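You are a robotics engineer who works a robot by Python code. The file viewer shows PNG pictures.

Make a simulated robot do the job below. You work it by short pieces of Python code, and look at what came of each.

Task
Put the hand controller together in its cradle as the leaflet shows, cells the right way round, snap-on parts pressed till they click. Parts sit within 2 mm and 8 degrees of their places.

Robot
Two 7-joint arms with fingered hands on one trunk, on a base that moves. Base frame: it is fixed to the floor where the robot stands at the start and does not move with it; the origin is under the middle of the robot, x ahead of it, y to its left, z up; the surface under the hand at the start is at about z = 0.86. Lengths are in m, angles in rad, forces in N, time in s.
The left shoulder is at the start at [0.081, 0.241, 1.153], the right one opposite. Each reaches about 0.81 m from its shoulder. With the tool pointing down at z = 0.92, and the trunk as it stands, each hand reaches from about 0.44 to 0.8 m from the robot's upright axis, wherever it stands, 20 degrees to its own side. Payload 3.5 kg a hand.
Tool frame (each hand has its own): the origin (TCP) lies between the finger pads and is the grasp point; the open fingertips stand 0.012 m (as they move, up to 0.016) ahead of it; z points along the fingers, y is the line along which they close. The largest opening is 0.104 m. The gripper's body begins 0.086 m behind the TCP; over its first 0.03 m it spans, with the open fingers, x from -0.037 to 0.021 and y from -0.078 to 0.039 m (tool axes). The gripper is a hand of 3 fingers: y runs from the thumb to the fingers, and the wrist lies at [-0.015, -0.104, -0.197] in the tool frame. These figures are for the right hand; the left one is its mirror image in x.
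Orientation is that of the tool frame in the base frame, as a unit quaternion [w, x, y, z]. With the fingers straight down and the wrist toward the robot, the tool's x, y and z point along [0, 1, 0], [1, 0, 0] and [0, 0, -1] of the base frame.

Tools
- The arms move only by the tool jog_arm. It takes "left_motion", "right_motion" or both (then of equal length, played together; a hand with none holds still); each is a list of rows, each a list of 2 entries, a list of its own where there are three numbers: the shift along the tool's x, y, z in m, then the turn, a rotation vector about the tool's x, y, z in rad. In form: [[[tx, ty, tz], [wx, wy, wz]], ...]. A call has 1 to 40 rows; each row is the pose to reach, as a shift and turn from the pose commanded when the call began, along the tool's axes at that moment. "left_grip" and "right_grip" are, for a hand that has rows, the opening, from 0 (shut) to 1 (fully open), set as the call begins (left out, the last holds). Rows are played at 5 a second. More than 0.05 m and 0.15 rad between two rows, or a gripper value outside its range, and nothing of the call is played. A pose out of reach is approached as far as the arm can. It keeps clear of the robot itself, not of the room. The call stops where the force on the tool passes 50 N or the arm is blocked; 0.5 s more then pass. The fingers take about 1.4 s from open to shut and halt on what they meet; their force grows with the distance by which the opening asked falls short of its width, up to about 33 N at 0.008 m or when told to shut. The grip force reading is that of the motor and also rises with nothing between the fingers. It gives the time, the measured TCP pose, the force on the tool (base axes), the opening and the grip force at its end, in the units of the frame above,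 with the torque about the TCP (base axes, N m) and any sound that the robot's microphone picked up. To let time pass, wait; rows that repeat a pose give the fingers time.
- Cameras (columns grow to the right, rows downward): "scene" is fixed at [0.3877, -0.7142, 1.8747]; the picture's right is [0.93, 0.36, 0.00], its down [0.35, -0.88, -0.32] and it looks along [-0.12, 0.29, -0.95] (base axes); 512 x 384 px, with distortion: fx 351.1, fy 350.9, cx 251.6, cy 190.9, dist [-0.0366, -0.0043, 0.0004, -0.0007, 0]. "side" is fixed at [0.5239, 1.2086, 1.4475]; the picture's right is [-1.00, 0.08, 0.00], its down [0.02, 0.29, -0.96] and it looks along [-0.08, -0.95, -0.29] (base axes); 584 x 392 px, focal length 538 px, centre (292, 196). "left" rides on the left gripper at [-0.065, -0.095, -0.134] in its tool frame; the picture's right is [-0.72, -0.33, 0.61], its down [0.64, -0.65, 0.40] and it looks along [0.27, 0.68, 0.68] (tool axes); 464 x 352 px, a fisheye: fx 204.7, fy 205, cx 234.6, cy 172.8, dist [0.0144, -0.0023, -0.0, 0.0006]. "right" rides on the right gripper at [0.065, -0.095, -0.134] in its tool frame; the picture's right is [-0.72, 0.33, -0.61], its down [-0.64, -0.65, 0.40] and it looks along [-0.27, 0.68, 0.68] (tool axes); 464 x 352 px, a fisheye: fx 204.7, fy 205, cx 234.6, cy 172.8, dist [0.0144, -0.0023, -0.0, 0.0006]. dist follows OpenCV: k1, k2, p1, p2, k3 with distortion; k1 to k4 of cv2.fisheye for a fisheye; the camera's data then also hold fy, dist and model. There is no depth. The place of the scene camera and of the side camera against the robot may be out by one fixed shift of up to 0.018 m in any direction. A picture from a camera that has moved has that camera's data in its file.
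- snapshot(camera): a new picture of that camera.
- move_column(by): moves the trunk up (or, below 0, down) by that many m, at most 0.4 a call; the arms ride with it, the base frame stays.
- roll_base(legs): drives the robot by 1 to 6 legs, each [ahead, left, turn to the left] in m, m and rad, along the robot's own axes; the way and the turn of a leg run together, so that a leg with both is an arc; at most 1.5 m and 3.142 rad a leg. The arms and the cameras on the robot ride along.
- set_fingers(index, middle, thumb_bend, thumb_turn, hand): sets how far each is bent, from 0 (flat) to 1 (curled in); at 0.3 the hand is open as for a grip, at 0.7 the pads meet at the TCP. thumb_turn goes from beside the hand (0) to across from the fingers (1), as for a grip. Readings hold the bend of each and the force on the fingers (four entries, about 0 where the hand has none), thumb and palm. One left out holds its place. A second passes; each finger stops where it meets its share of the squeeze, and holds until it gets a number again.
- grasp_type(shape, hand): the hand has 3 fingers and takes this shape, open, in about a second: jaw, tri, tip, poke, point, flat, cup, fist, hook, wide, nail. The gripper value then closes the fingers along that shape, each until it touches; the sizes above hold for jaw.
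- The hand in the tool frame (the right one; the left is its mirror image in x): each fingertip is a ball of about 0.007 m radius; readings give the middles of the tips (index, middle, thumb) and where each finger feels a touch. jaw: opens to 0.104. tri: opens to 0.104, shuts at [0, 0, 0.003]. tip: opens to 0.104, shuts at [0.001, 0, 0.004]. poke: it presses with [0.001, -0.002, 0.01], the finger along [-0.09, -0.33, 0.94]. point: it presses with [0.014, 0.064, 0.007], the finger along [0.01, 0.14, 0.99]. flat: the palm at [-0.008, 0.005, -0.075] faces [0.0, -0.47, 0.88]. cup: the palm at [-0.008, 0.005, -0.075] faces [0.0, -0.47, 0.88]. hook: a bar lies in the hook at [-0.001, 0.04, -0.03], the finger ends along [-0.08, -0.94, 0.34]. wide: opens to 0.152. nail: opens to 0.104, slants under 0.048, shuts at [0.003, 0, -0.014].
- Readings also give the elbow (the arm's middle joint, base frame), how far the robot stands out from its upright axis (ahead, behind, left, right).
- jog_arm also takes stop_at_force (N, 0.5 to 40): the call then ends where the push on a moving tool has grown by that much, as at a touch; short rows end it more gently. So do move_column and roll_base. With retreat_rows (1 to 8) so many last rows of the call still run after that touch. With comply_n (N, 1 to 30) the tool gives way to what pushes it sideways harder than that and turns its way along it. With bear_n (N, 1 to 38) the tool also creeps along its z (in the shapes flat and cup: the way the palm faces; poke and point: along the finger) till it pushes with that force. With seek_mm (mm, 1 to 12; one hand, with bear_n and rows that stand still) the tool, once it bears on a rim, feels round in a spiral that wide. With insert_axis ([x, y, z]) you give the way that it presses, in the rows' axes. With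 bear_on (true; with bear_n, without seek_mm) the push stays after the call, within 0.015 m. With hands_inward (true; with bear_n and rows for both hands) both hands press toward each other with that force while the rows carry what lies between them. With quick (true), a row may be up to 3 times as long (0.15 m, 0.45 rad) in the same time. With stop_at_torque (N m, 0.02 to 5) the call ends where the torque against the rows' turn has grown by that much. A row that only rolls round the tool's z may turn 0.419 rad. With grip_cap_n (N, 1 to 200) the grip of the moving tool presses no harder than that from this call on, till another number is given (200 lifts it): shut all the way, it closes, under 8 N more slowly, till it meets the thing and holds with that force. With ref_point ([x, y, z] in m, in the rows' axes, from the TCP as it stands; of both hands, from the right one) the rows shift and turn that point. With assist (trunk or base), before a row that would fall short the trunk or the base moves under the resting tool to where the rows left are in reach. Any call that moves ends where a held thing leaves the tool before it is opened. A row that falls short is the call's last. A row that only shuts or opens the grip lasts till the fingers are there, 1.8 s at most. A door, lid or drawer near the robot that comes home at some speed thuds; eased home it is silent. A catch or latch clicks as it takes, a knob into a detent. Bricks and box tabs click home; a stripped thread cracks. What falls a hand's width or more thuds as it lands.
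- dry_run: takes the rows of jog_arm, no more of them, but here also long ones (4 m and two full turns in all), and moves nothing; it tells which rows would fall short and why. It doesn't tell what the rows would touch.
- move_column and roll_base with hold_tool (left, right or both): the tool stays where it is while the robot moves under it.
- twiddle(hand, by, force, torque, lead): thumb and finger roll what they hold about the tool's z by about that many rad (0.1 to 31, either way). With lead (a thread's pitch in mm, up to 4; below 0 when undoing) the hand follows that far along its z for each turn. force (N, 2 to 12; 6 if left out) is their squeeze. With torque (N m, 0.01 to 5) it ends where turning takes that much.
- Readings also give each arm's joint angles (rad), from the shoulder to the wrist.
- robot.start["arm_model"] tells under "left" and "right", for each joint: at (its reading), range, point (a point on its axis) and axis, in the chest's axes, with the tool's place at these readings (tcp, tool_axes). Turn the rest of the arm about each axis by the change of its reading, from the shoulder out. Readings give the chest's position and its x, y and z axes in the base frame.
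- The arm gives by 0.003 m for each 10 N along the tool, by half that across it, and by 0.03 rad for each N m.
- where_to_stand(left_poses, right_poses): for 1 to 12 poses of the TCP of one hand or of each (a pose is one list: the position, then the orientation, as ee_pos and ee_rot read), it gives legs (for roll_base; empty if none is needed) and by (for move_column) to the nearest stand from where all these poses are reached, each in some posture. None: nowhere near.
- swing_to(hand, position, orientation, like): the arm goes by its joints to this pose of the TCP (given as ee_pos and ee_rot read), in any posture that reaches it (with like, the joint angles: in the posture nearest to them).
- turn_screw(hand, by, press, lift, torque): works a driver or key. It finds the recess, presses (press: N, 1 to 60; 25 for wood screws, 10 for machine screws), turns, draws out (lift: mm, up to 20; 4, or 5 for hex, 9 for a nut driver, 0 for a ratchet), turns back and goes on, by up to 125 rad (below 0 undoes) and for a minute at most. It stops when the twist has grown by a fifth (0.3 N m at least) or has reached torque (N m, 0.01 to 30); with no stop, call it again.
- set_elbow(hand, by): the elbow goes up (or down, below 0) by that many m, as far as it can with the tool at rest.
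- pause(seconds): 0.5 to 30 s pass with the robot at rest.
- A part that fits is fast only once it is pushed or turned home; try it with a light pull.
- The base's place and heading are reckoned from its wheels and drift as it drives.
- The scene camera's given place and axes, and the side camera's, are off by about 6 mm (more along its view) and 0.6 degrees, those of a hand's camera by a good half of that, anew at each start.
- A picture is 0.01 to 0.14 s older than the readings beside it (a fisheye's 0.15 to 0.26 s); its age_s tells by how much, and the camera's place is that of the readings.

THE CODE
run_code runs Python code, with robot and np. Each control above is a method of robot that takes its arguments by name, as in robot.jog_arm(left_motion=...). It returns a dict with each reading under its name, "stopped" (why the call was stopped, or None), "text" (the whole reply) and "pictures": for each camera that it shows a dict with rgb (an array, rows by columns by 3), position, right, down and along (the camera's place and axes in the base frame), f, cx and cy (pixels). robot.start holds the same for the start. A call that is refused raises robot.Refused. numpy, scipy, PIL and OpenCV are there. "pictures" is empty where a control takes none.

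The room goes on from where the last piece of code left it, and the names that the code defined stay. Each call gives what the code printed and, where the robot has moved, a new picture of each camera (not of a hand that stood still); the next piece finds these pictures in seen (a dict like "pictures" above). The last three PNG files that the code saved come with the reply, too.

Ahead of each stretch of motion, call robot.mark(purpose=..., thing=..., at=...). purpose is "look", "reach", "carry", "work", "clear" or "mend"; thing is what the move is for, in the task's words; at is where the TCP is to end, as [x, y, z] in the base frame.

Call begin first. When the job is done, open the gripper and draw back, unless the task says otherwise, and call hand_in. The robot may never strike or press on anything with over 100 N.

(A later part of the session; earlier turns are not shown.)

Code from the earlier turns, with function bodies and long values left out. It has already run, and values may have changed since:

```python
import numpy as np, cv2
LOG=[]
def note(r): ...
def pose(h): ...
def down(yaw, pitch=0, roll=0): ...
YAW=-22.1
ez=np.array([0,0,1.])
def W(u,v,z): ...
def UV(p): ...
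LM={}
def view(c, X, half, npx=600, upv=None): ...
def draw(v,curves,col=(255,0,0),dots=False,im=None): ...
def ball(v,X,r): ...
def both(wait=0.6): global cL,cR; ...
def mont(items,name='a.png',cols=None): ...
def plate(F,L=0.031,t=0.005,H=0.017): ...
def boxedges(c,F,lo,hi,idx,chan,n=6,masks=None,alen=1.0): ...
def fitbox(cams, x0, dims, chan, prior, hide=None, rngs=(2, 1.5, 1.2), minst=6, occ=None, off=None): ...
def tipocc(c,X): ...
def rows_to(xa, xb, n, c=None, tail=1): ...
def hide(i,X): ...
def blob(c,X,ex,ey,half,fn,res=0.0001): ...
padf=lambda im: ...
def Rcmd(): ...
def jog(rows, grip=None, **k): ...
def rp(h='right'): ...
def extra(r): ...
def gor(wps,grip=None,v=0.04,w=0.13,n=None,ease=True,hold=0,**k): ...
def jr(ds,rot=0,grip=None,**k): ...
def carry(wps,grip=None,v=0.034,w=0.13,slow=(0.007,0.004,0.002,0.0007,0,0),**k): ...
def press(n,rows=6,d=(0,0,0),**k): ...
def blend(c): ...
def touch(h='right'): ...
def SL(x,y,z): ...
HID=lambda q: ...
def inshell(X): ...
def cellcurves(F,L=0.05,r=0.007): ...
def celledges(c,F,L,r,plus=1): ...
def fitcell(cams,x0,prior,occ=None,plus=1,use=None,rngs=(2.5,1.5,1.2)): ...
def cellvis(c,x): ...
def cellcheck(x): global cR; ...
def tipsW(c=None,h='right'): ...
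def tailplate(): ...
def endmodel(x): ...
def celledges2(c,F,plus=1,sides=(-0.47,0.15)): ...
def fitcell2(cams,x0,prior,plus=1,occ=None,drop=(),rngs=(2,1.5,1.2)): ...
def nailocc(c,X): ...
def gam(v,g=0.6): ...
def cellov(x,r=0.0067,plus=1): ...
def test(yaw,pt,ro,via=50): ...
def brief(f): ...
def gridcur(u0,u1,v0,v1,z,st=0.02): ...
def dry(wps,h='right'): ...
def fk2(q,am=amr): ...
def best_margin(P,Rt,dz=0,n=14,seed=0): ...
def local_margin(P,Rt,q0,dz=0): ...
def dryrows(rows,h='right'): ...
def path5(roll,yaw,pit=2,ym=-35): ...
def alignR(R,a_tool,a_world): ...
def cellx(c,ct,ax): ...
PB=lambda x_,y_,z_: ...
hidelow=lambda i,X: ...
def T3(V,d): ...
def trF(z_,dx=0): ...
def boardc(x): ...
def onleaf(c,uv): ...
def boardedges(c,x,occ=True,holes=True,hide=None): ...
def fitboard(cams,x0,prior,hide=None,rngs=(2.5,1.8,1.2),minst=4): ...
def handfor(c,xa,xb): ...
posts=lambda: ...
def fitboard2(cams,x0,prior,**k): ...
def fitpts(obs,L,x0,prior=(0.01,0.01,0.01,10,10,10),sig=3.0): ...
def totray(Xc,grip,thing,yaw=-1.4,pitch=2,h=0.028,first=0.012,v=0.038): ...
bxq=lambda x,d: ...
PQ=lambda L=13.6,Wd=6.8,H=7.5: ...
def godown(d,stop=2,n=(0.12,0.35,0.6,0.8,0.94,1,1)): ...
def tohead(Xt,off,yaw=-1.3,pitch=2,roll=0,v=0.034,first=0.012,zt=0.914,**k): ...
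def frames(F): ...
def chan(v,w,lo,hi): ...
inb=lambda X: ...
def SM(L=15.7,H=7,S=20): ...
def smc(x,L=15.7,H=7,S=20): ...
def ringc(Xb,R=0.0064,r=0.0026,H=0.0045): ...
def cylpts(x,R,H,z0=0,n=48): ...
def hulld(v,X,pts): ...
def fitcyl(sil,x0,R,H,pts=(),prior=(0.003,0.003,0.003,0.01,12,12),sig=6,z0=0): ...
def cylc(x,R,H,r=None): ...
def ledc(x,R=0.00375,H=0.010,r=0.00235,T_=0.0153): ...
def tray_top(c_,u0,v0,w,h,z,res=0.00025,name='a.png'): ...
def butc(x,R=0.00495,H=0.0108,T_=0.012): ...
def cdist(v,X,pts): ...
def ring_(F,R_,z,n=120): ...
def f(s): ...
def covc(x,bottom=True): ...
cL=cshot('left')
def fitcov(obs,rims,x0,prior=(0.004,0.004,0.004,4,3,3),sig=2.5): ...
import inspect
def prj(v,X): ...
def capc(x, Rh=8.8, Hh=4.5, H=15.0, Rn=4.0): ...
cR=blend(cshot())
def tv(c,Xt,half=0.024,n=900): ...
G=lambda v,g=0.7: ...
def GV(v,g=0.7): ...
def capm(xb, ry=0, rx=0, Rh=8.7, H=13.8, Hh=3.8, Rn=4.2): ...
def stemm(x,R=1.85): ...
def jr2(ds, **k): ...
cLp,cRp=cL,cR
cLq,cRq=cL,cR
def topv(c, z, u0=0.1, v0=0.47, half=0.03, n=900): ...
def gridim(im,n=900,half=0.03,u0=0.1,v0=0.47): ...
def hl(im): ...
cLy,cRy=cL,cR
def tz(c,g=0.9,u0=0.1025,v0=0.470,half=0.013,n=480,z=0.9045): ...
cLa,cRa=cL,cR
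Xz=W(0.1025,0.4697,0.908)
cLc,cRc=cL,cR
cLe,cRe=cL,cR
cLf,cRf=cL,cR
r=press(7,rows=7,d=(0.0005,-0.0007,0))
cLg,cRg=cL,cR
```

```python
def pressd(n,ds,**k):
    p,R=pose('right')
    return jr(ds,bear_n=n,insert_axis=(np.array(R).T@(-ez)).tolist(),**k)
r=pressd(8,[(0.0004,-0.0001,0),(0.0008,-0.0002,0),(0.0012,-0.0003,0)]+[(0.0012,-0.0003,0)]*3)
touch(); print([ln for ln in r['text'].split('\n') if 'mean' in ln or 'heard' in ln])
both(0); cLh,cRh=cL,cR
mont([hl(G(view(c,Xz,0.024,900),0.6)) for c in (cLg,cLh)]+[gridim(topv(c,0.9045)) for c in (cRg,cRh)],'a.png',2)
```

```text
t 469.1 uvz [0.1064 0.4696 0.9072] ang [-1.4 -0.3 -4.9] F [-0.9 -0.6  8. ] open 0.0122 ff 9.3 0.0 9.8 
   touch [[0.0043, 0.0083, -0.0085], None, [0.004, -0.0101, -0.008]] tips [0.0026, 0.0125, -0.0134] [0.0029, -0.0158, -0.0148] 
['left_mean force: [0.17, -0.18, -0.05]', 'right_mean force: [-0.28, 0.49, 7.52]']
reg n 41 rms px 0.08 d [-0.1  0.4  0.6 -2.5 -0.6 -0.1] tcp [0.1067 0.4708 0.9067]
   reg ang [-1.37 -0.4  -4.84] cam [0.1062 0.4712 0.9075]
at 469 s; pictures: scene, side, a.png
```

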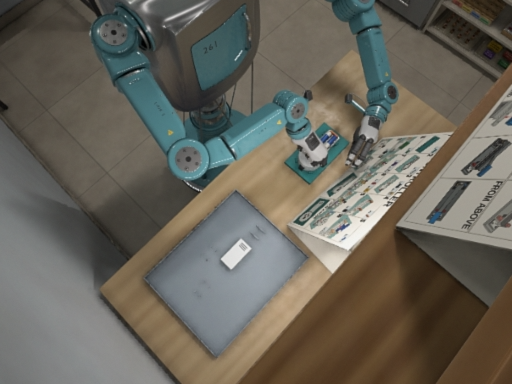

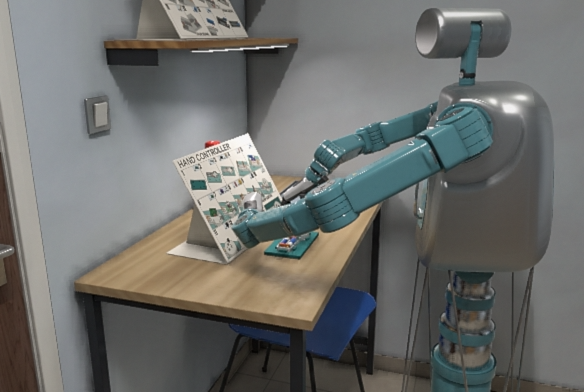

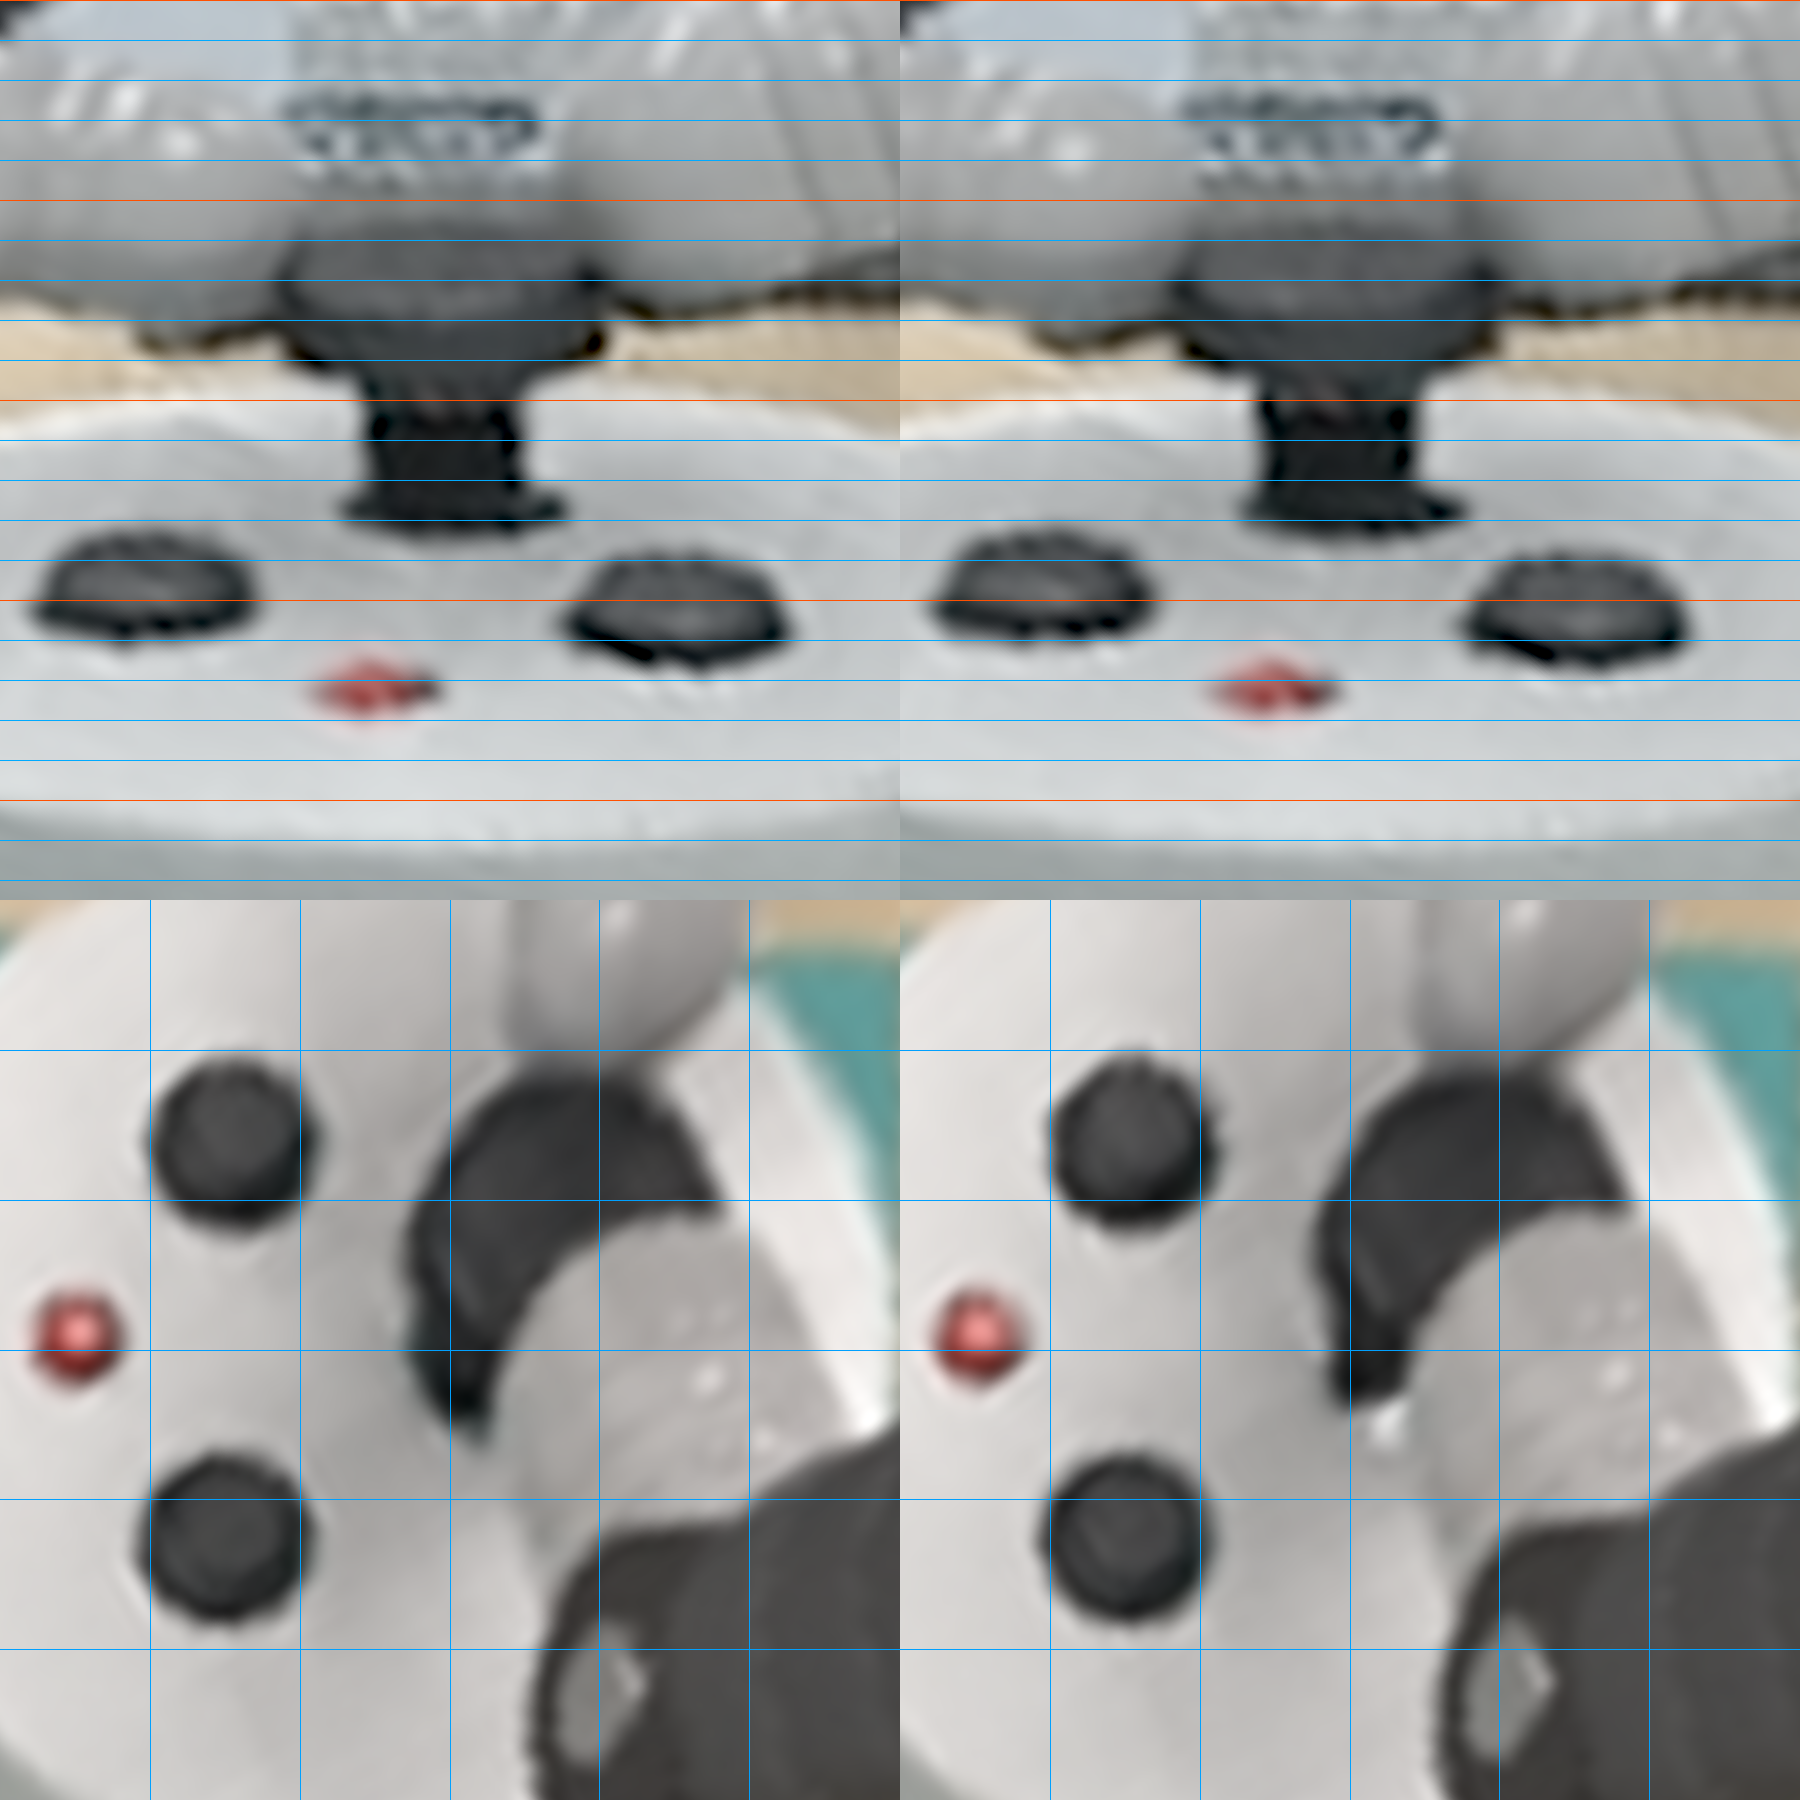

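```python
r=pressd(10,[(0.0005,-0.0004,0),(0.001,-0.0008,0),(0.0014,-0.0011,0)]+[(0.0014,-0.0011,0)]*3)
touch(); print([ln for ln in r['text'].split('\n') if 'mean' in ln or 'heard' in ln])
both(0); cLi,cRi=cL,cR
mont([hl(G(view(c,Xz,0.024,900),0.6)) for c in (cLa,cLi)]+[gridim(topv(c,0.9045)) for c in (cRa,cRi)],'a.png',2)
```

```text
t 470.5 uvz [0.1086 0.4682 0.9049] ang [-1.5 -0.4 -4.8] F [-0.3 -0.1  9.9] open 0.0125 ff 9.4 0.0 11.6 
   touch [[0.0039, 0.0088, -0.013], None, [0.0055, -0.0089, -0.0094]] tips [0.0037, 0.0131, -0.014] [0.004, -0.0145, -0.0159] 
['left_mean force: [0.16, 0.24, 0.11]', 'right_mean force: [-0.64, 0.18, 8.4]']
reg n 44 rms px 0.10 d [-0.  -0.8  1.2 -0.5  0.   0.9] tcp [0.1087 0.4688 0.9046]
   reg ang [-1.4  -0.44 -4.91] cam [0.1088 0.4676 0.9052]
at 471 s; pictures: scene, side, a.png
```

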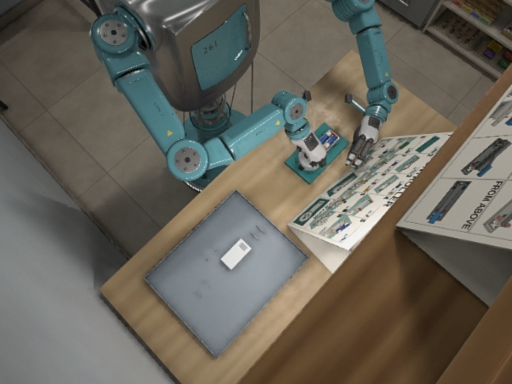

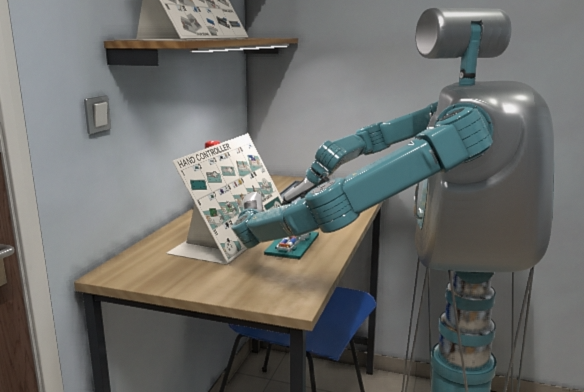

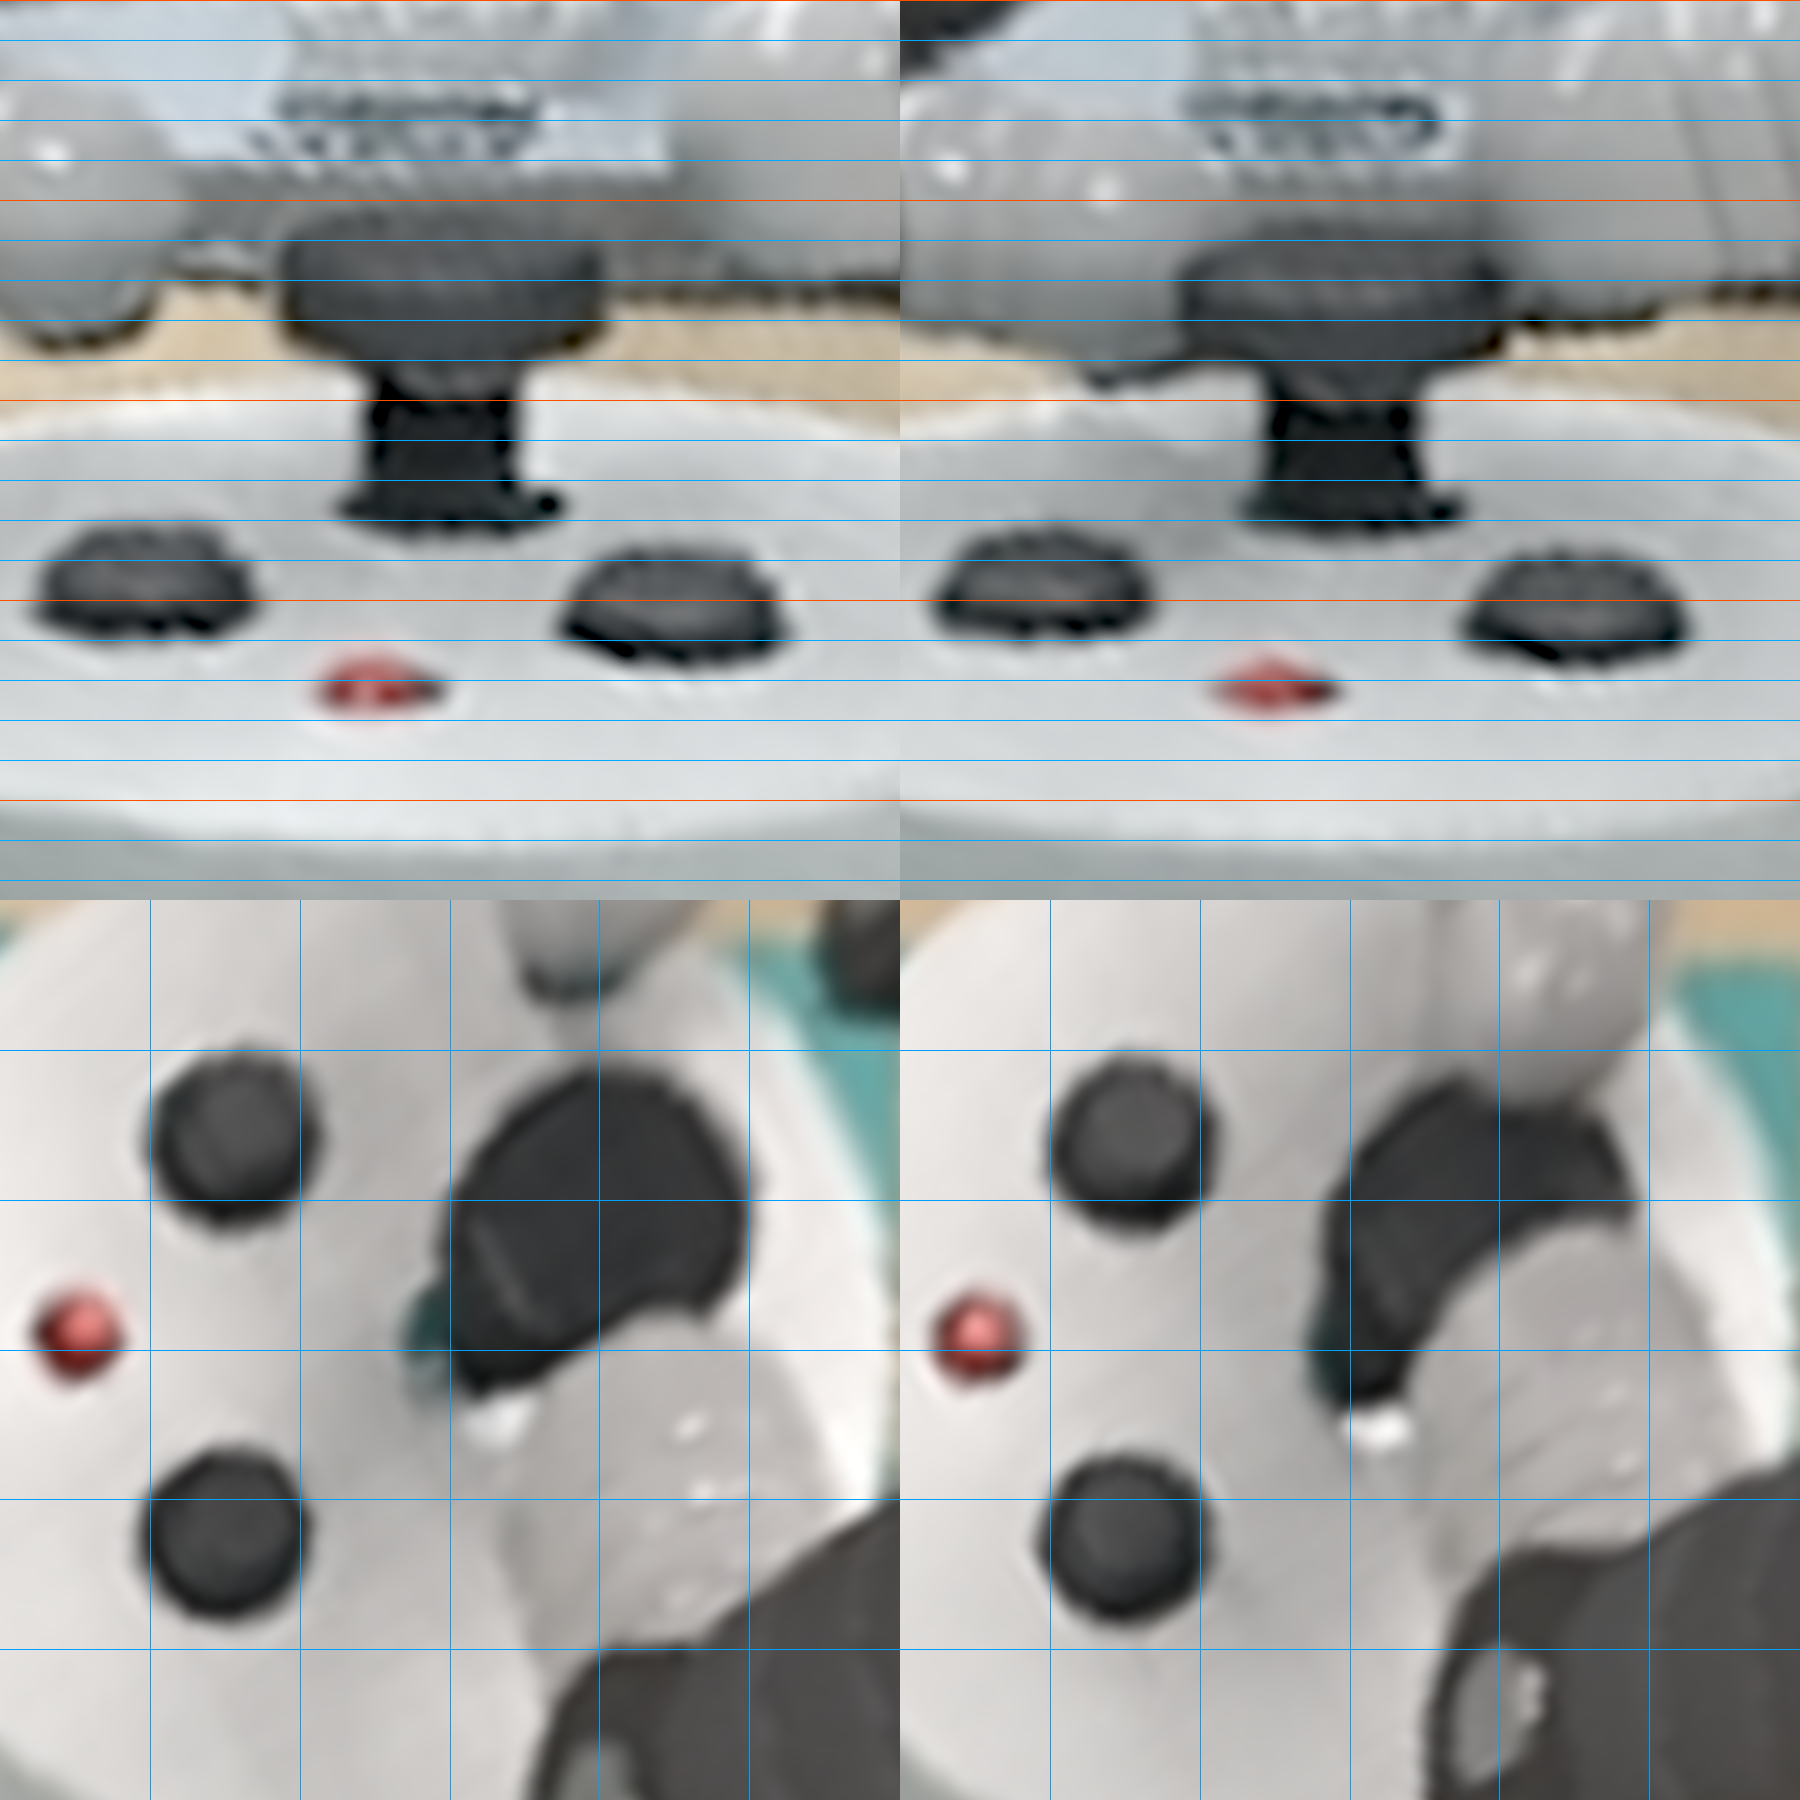

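```python
def rng(u,v,z,R): return np.array([W(u+R/1000*np.cos(a),v+R/1000*np.sin(a),z) for a in np.linspace(0,2*np.pi,30)])
cases={'p':(cRp,(0.1033,0.4706,0.9045),(-0.4,-0.5),(-0.4,-0.5)),
       'q':(cRq,(0.1033,0.4707,0.9045),(-0.4,-0.5),(-0.6,0.0)),
       'c':(cRc,(0.1033,0.4700,0.9045),(0.3,0.2),(0.0,0.6)),
       'e':(cRe,(0.1034,0.4709,0.9045),(0.2,0.4),(-0.3,1.3))}
ims=[];raw=[]
for k,(c,h,s3,s1) in cases.items():
    v=view(c,W(h[0]-0.001,h[1]-0.001,0.9045),0.010,480)
    raw.append(G(v,0.9))
    im=draw(GV(v,0.9),[rng(*h,6.3)],col=(0,120,255))
    im=draw(v,[rng(h[0]+s3[0]/1000,h[1]+s3[1]/1000,0.898,1.85)],col=(0,255,0),im=im)
    im=draw(v,[rng(h[0]+s1[0]/1000,h[1]+s1[1]/1000,0.9012,1.85)],col=(255,0,0),im=im)
    ims.append(im)
mont(raw+ims,'a.png',4)
```

```text
at 471 s; pictures: a.png
```

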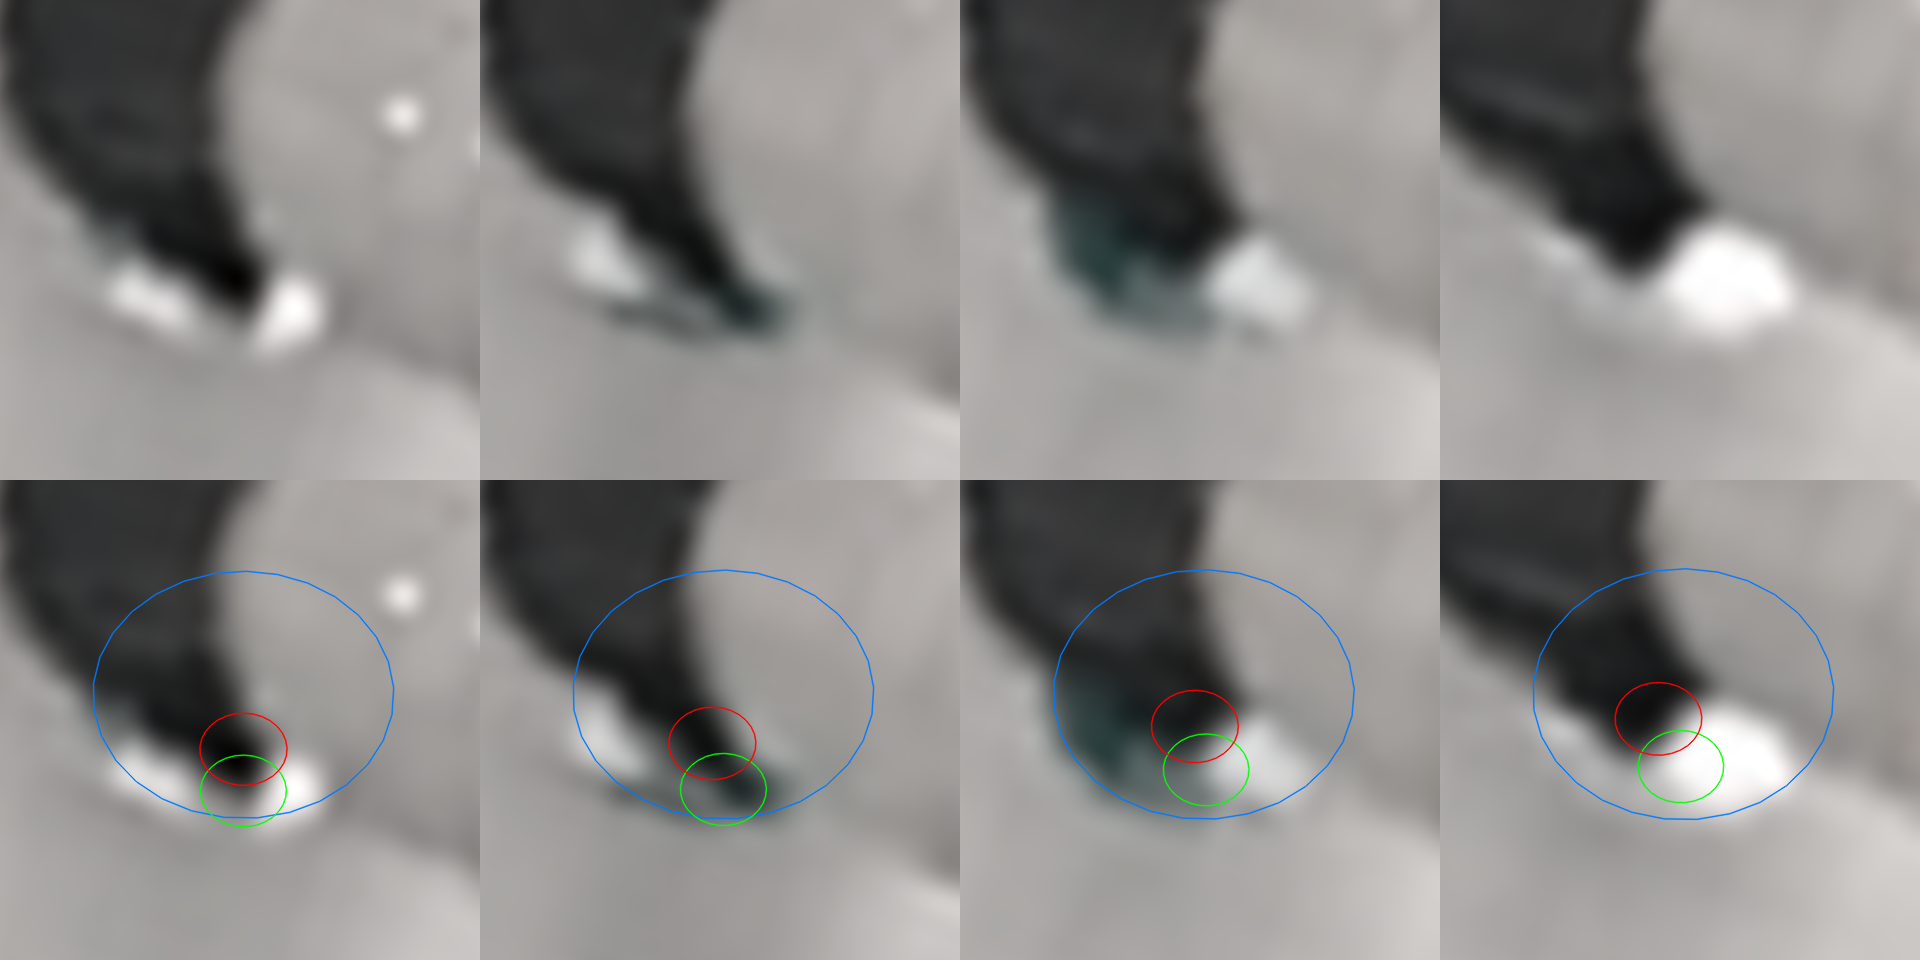

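```python
for L in LOG:
    t=L.get('t',0)
    if 195<t<202:
        print(t,np.round(UV(L['right_ee_pos']),4),L.get('right_wrist_force'),L.get('right_mean force'),L.get('stopped'))
pl_,Rl_=pose('left'); print('left',np.round(UV(pl_),4),[np.round(UV(np.array(Rl_)[:,i]),2) for i in range(3)])
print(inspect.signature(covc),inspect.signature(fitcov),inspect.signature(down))
print({k:(np.round(UV(v['X']),3).tolist() if 'X' in v else None,v.get('gone')) for k,v in list(LM.items())[:3]} if isinstance(LM,dict) else type(LM), len(LM))
print(list(LM.keys()))
```

```text
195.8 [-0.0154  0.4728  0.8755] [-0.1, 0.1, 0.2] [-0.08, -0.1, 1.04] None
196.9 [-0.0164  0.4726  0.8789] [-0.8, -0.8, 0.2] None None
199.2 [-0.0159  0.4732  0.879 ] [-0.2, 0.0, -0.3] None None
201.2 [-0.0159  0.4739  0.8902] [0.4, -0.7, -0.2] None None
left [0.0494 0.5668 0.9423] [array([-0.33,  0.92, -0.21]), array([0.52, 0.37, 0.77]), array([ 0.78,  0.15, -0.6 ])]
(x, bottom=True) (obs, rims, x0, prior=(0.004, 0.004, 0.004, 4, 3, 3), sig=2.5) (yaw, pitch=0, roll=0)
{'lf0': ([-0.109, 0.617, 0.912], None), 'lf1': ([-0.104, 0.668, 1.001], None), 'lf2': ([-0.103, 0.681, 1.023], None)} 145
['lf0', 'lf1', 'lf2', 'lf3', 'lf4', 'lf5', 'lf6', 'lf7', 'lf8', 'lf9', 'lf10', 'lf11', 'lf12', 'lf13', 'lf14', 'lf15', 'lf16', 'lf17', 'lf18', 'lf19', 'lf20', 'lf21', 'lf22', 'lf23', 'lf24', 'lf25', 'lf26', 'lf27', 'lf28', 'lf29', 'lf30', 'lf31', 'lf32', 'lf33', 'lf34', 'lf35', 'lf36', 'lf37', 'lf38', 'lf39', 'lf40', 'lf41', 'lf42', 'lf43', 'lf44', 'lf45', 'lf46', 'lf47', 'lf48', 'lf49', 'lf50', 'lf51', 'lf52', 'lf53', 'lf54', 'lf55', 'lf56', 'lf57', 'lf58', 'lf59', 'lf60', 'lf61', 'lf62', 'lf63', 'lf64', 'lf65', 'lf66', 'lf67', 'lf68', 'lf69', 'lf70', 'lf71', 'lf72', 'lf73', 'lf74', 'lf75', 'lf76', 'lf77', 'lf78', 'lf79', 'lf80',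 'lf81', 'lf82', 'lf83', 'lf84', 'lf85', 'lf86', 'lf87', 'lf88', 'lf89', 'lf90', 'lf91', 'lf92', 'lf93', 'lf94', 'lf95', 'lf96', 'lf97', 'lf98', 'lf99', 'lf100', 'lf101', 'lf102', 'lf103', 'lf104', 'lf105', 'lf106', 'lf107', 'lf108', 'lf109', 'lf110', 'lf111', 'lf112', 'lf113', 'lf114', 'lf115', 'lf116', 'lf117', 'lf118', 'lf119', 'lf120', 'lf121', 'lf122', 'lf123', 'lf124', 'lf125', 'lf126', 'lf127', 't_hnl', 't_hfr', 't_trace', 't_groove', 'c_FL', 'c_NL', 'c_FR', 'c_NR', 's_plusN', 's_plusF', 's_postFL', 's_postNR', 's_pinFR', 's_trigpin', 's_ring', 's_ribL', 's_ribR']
at 471 s; pictures: none, as the robot has not moved
```

```python
robot.mark(purpose='mend',thing='top cover',at=[float(a) for a in W(0.094,0.470,0.903)])
r=jr([(-0.0003,0.0003,0.0025),(-0.0006,0.0006,0.0052),(-0.0006,0.0006,0.0052)])
r=jr([(0,0,0.0003),(0,0,0.001),(0,0,0.004),(-0.001,0,0.013),(-0.004,0,0.024),(-0.008,0,0.032),(-0.008,0,0.032)],grip=0.30)
both(0); cLj,cRj=cL,cR
mont([hl(G(view(c,Xz,0.024,900),0.6)) for c in (cLa,cLj)]+[gridim(topv(c,0.9045)) for c in (cRa,cRj)],'a.png',2)
wps=[(W(0.095,0.470,0.936),down(YAW+45,0,0)),(W(0.094,0.470,0.925),down(YAW+89,2.5,0)),(W(0.094,0.470,0.902),down(YAW+89,2.5,0)),(W(0.094,0.470,0.900),down(YAW+89,-9,0))]
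print(dry(wps))
print([np.round(UV(down(YAW+89,2.5,0)[:,i]),2) for i in range(3)])
```

```text
t 471.3 uvz [0.1084 0.4687 0.9077] ang [-1.5 -0.2 -5.1] F [-0.7  1.4  4.3] open 0.011 ff 8.0 0.0 6.5 
t 474.0 uvz [0.1011 0.4687 0.9376] ang [-1.5 -0.1 -5.1] F [ 0.5  0.3 -1.1] open 0.0315 ff 0.0 0.1 0.1 
reg n 41 rms px 0.16 d [ 0.7  0.2  0.6 -2.4  0.9 -0.3] tcp [0.1011 0.4694 0.9369]
   reg ang [-1.51 -0.15 -5.16] cam [0.0999 0.4692 0.937 ]
(4, 'every row is in reach')
[array([-0.02, -1.  ,  0.  ]), array([-1.  ,  0.02,  0.04]), array([-0.04,  0.  , -1.  ])]
at 474 s; pictures: scene, right, side, a.png
```

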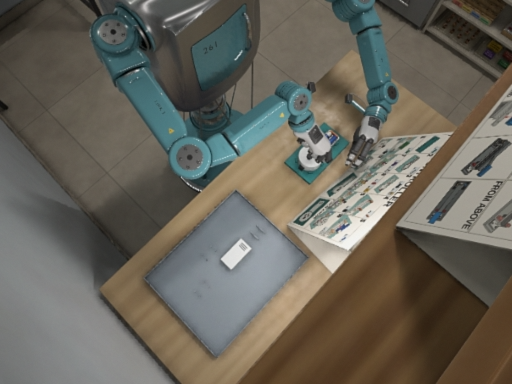

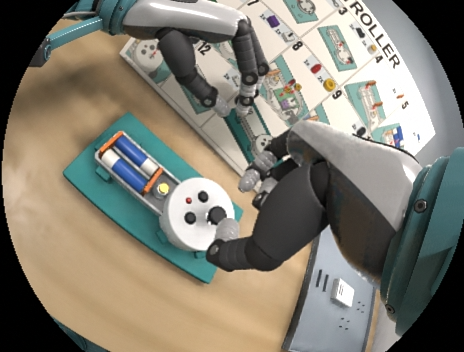

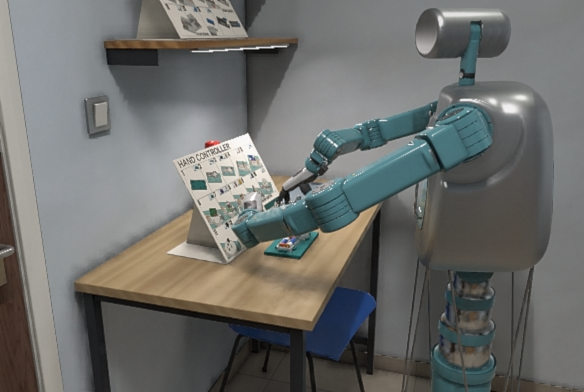

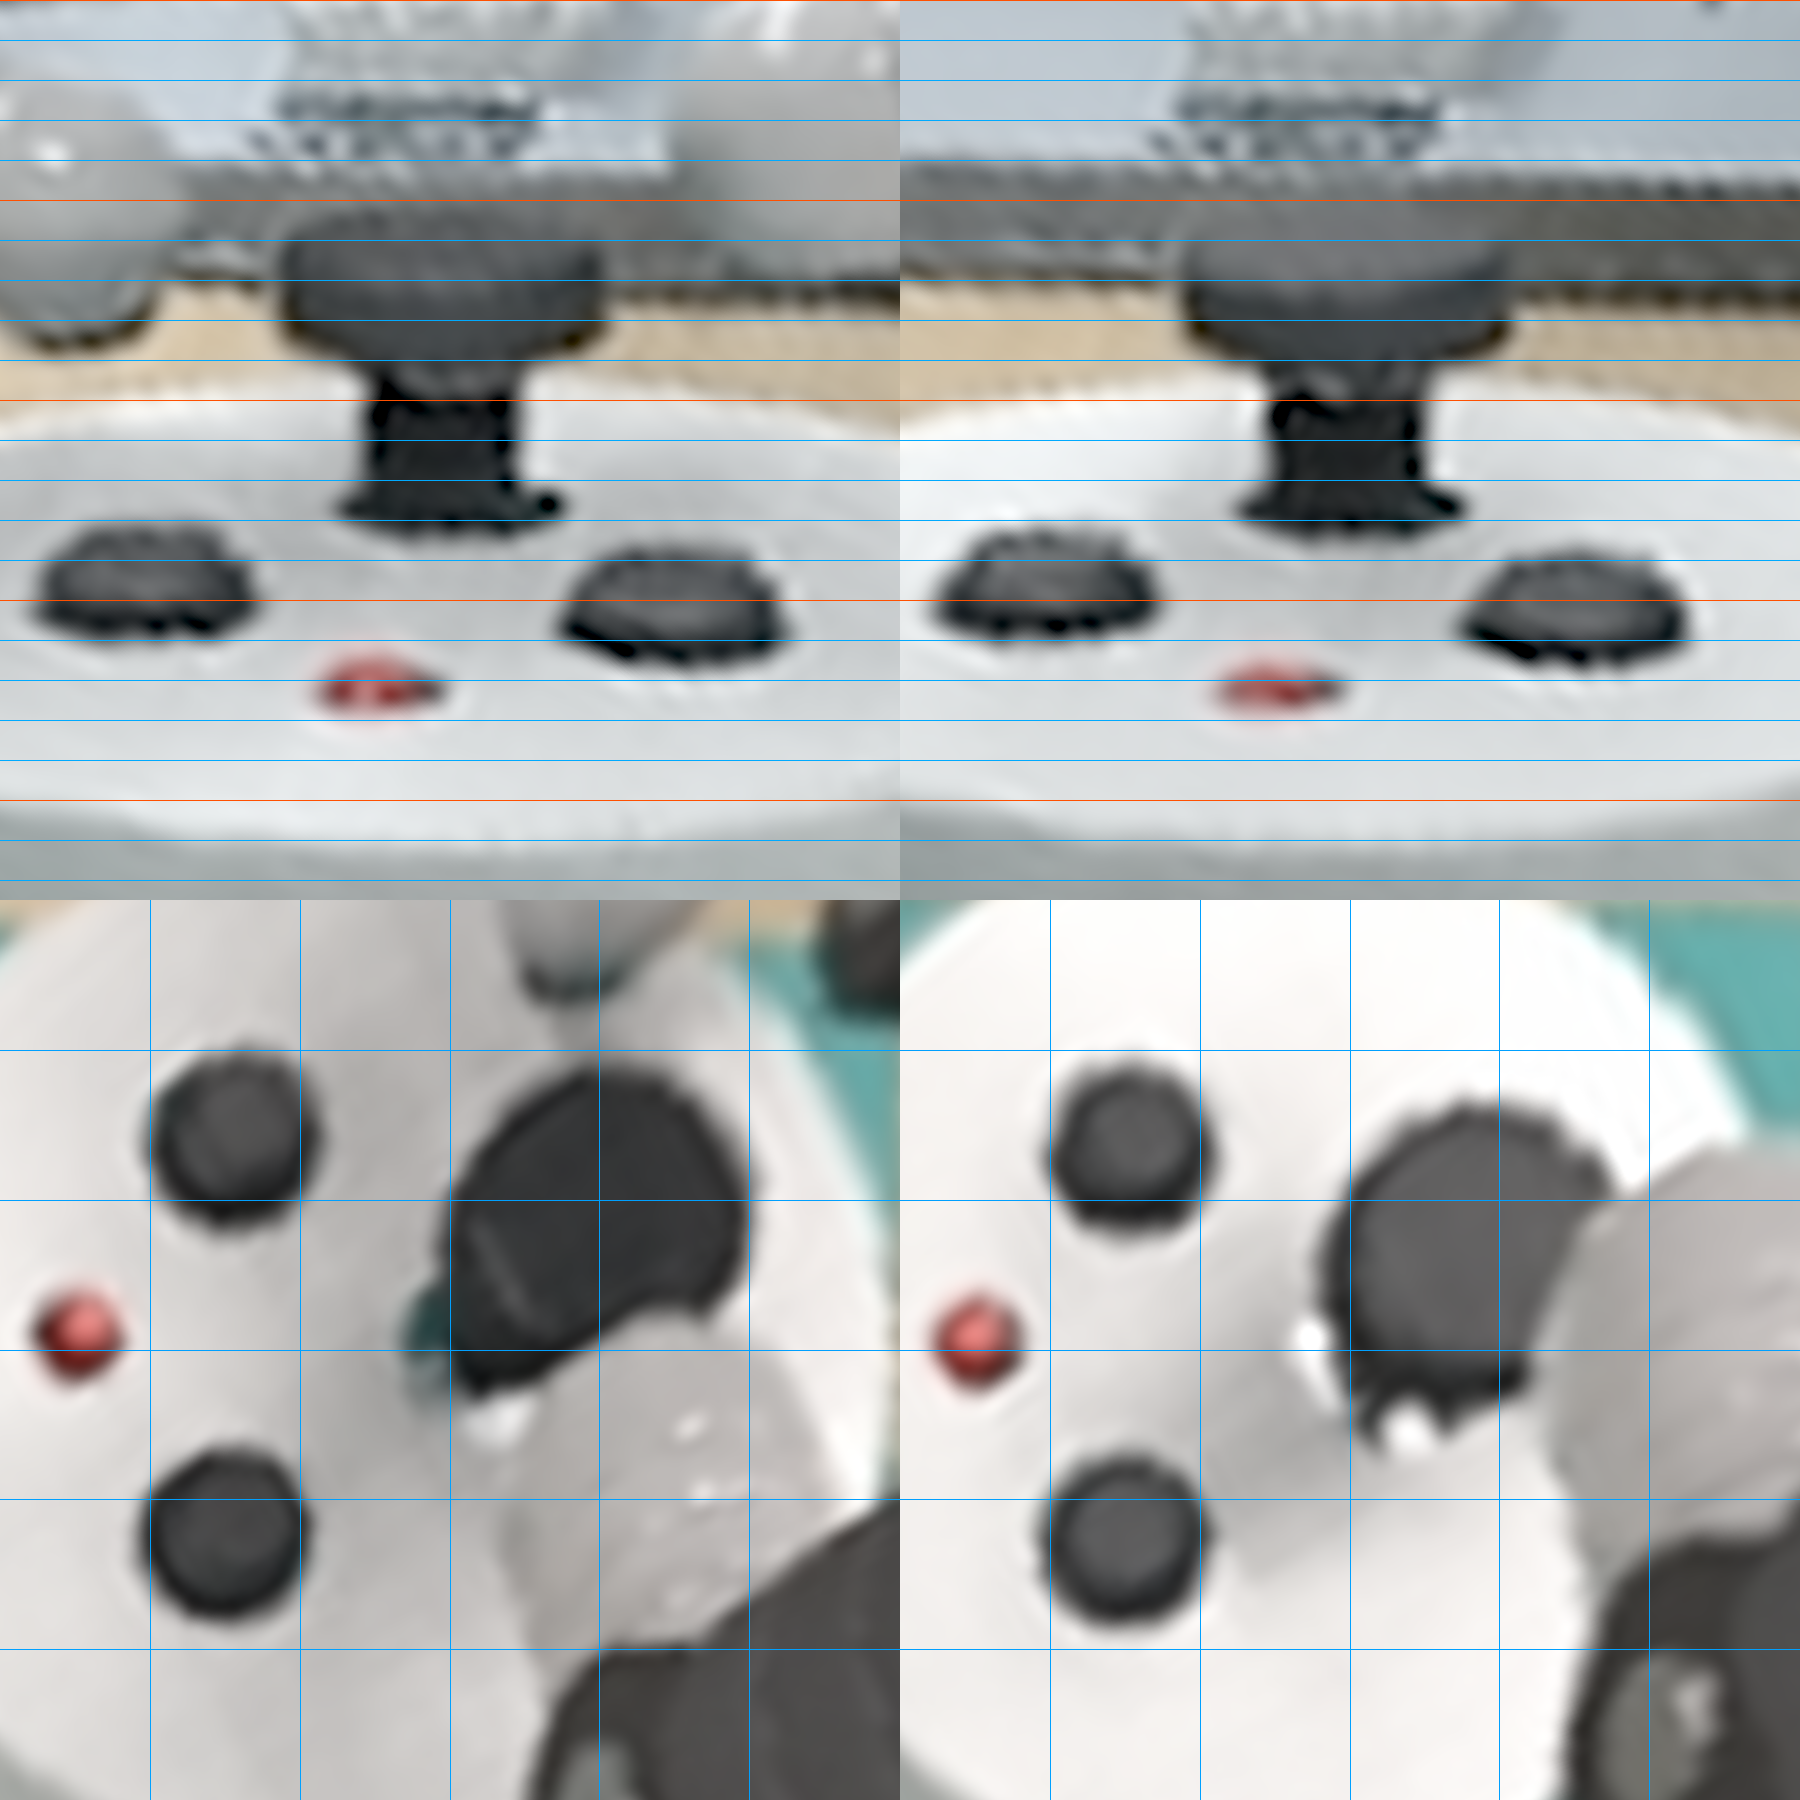

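```python
print(brief(covc)); print(brief(fitcov))
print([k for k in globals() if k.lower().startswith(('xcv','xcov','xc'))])
def covr(u,v,zt=0.9045,R=35.8):
    return [rng(u,v,zt-0.0005,R),rng(u,v,0.8885,R),rng(u,v,0.874,R)]
Xh=W(0.085,0.470,0.892)
vL=view(cLj,Xh,0.055,950); vR=view(cRj,Xh,0.06,950)
mont([G(vL,0.9),G(vR,1.1)]+[draw(GV(v,1.0),covr(0.0928,0.4698)) for v in (vL,vR)],'a.png',2)
```

```text
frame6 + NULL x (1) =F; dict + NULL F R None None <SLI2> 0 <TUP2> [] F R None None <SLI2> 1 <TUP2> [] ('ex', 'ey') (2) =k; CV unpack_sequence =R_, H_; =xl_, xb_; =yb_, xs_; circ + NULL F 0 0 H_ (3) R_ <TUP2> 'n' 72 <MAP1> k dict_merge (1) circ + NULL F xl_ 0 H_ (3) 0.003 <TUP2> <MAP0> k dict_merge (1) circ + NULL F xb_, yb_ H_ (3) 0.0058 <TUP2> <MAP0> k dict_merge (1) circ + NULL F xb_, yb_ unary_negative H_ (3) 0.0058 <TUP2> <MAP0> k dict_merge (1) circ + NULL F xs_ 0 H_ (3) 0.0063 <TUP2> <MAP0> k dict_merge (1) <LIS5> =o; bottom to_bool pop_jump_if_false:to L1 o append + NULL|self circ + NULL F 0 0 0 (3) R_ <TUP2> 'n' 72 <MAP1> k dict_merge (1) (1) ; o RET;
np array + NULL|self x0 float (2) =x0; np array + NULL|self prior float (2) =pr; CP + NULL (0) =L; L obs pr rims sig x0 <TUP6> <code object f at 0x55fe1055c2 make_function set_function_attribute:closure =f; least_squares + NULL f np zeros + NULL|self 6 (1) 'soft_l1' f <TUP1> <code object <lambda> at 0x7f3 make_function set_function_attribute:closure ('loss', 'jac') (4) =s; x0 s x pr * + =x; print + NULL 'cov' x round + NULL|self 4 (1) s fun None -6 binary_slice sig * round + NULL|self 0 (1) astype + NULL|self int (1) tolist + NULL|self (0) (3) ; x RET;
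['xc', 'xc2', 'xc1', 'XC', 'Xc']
at 474 s; pictures: a.png
```

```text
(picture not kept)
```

```python
robot.mark(purpose='mend',thing='top cover',at=[float(a) for a in W(0.0935,0.468,0.9012)])
note(robot.grasp_type(shape='jaw',hand='right'))
wps=[(W(0.098,0.468,0.938),down(YAW+45,-1,0)),(W(0.0935,0.468,0.922),down(YAW+89,2.5,0))]
r=gor(wps,grip=0.8,v=0.03,w=0.13,hold=3)
touch()
both(0); cLk,cRk=cL,cR
tw=tipsW(cR); print([np.round(UV(t),4) for t in tw])
Xh=W(0.0935,0.470,0.902)
vL=view(cL,Xh,0.06,950); vR=view(cR,Xh,0.065,950)
mont([draw(GV(v,1.0),covr(0.0935,0.4697,0.9048)+[ball(v,t,0.007) for t in tw] if False else covr(0.0935,0.4697,0.9048)) for v in (vL,vR)],'a.png',2)
```

```text
t 478.7 uvz [0.0936 0.4678 0.9203] ang [89.1 -2.9  0. ] F [-1.  -0.2  0. ] open 0.0824 ff 0.0 0.0 0.0 
   touch None tips [0.0062, 0.0485, 0.0047] [0.0003, -0.0506, 0.0026] [-0.0119, 0.0489, 0.0045]
reg n 11 rms px 0.11 d [-0.7  0.7 -0.  -0.6 -0.9 -0. ] tcp [0.0924 0.4696 0.92  ]
   reg ang [89.14 -2.79 -0.15] cam [0.0916 0.4697 0.9209]
[array([0.0437, 0.4641, 0.9197]), array([0.0436, 0.4822, 0.9198]), array([0.1429, 0.4685, 0.9169])]
at 479 s; pictures: scene, right, side, a.png
```

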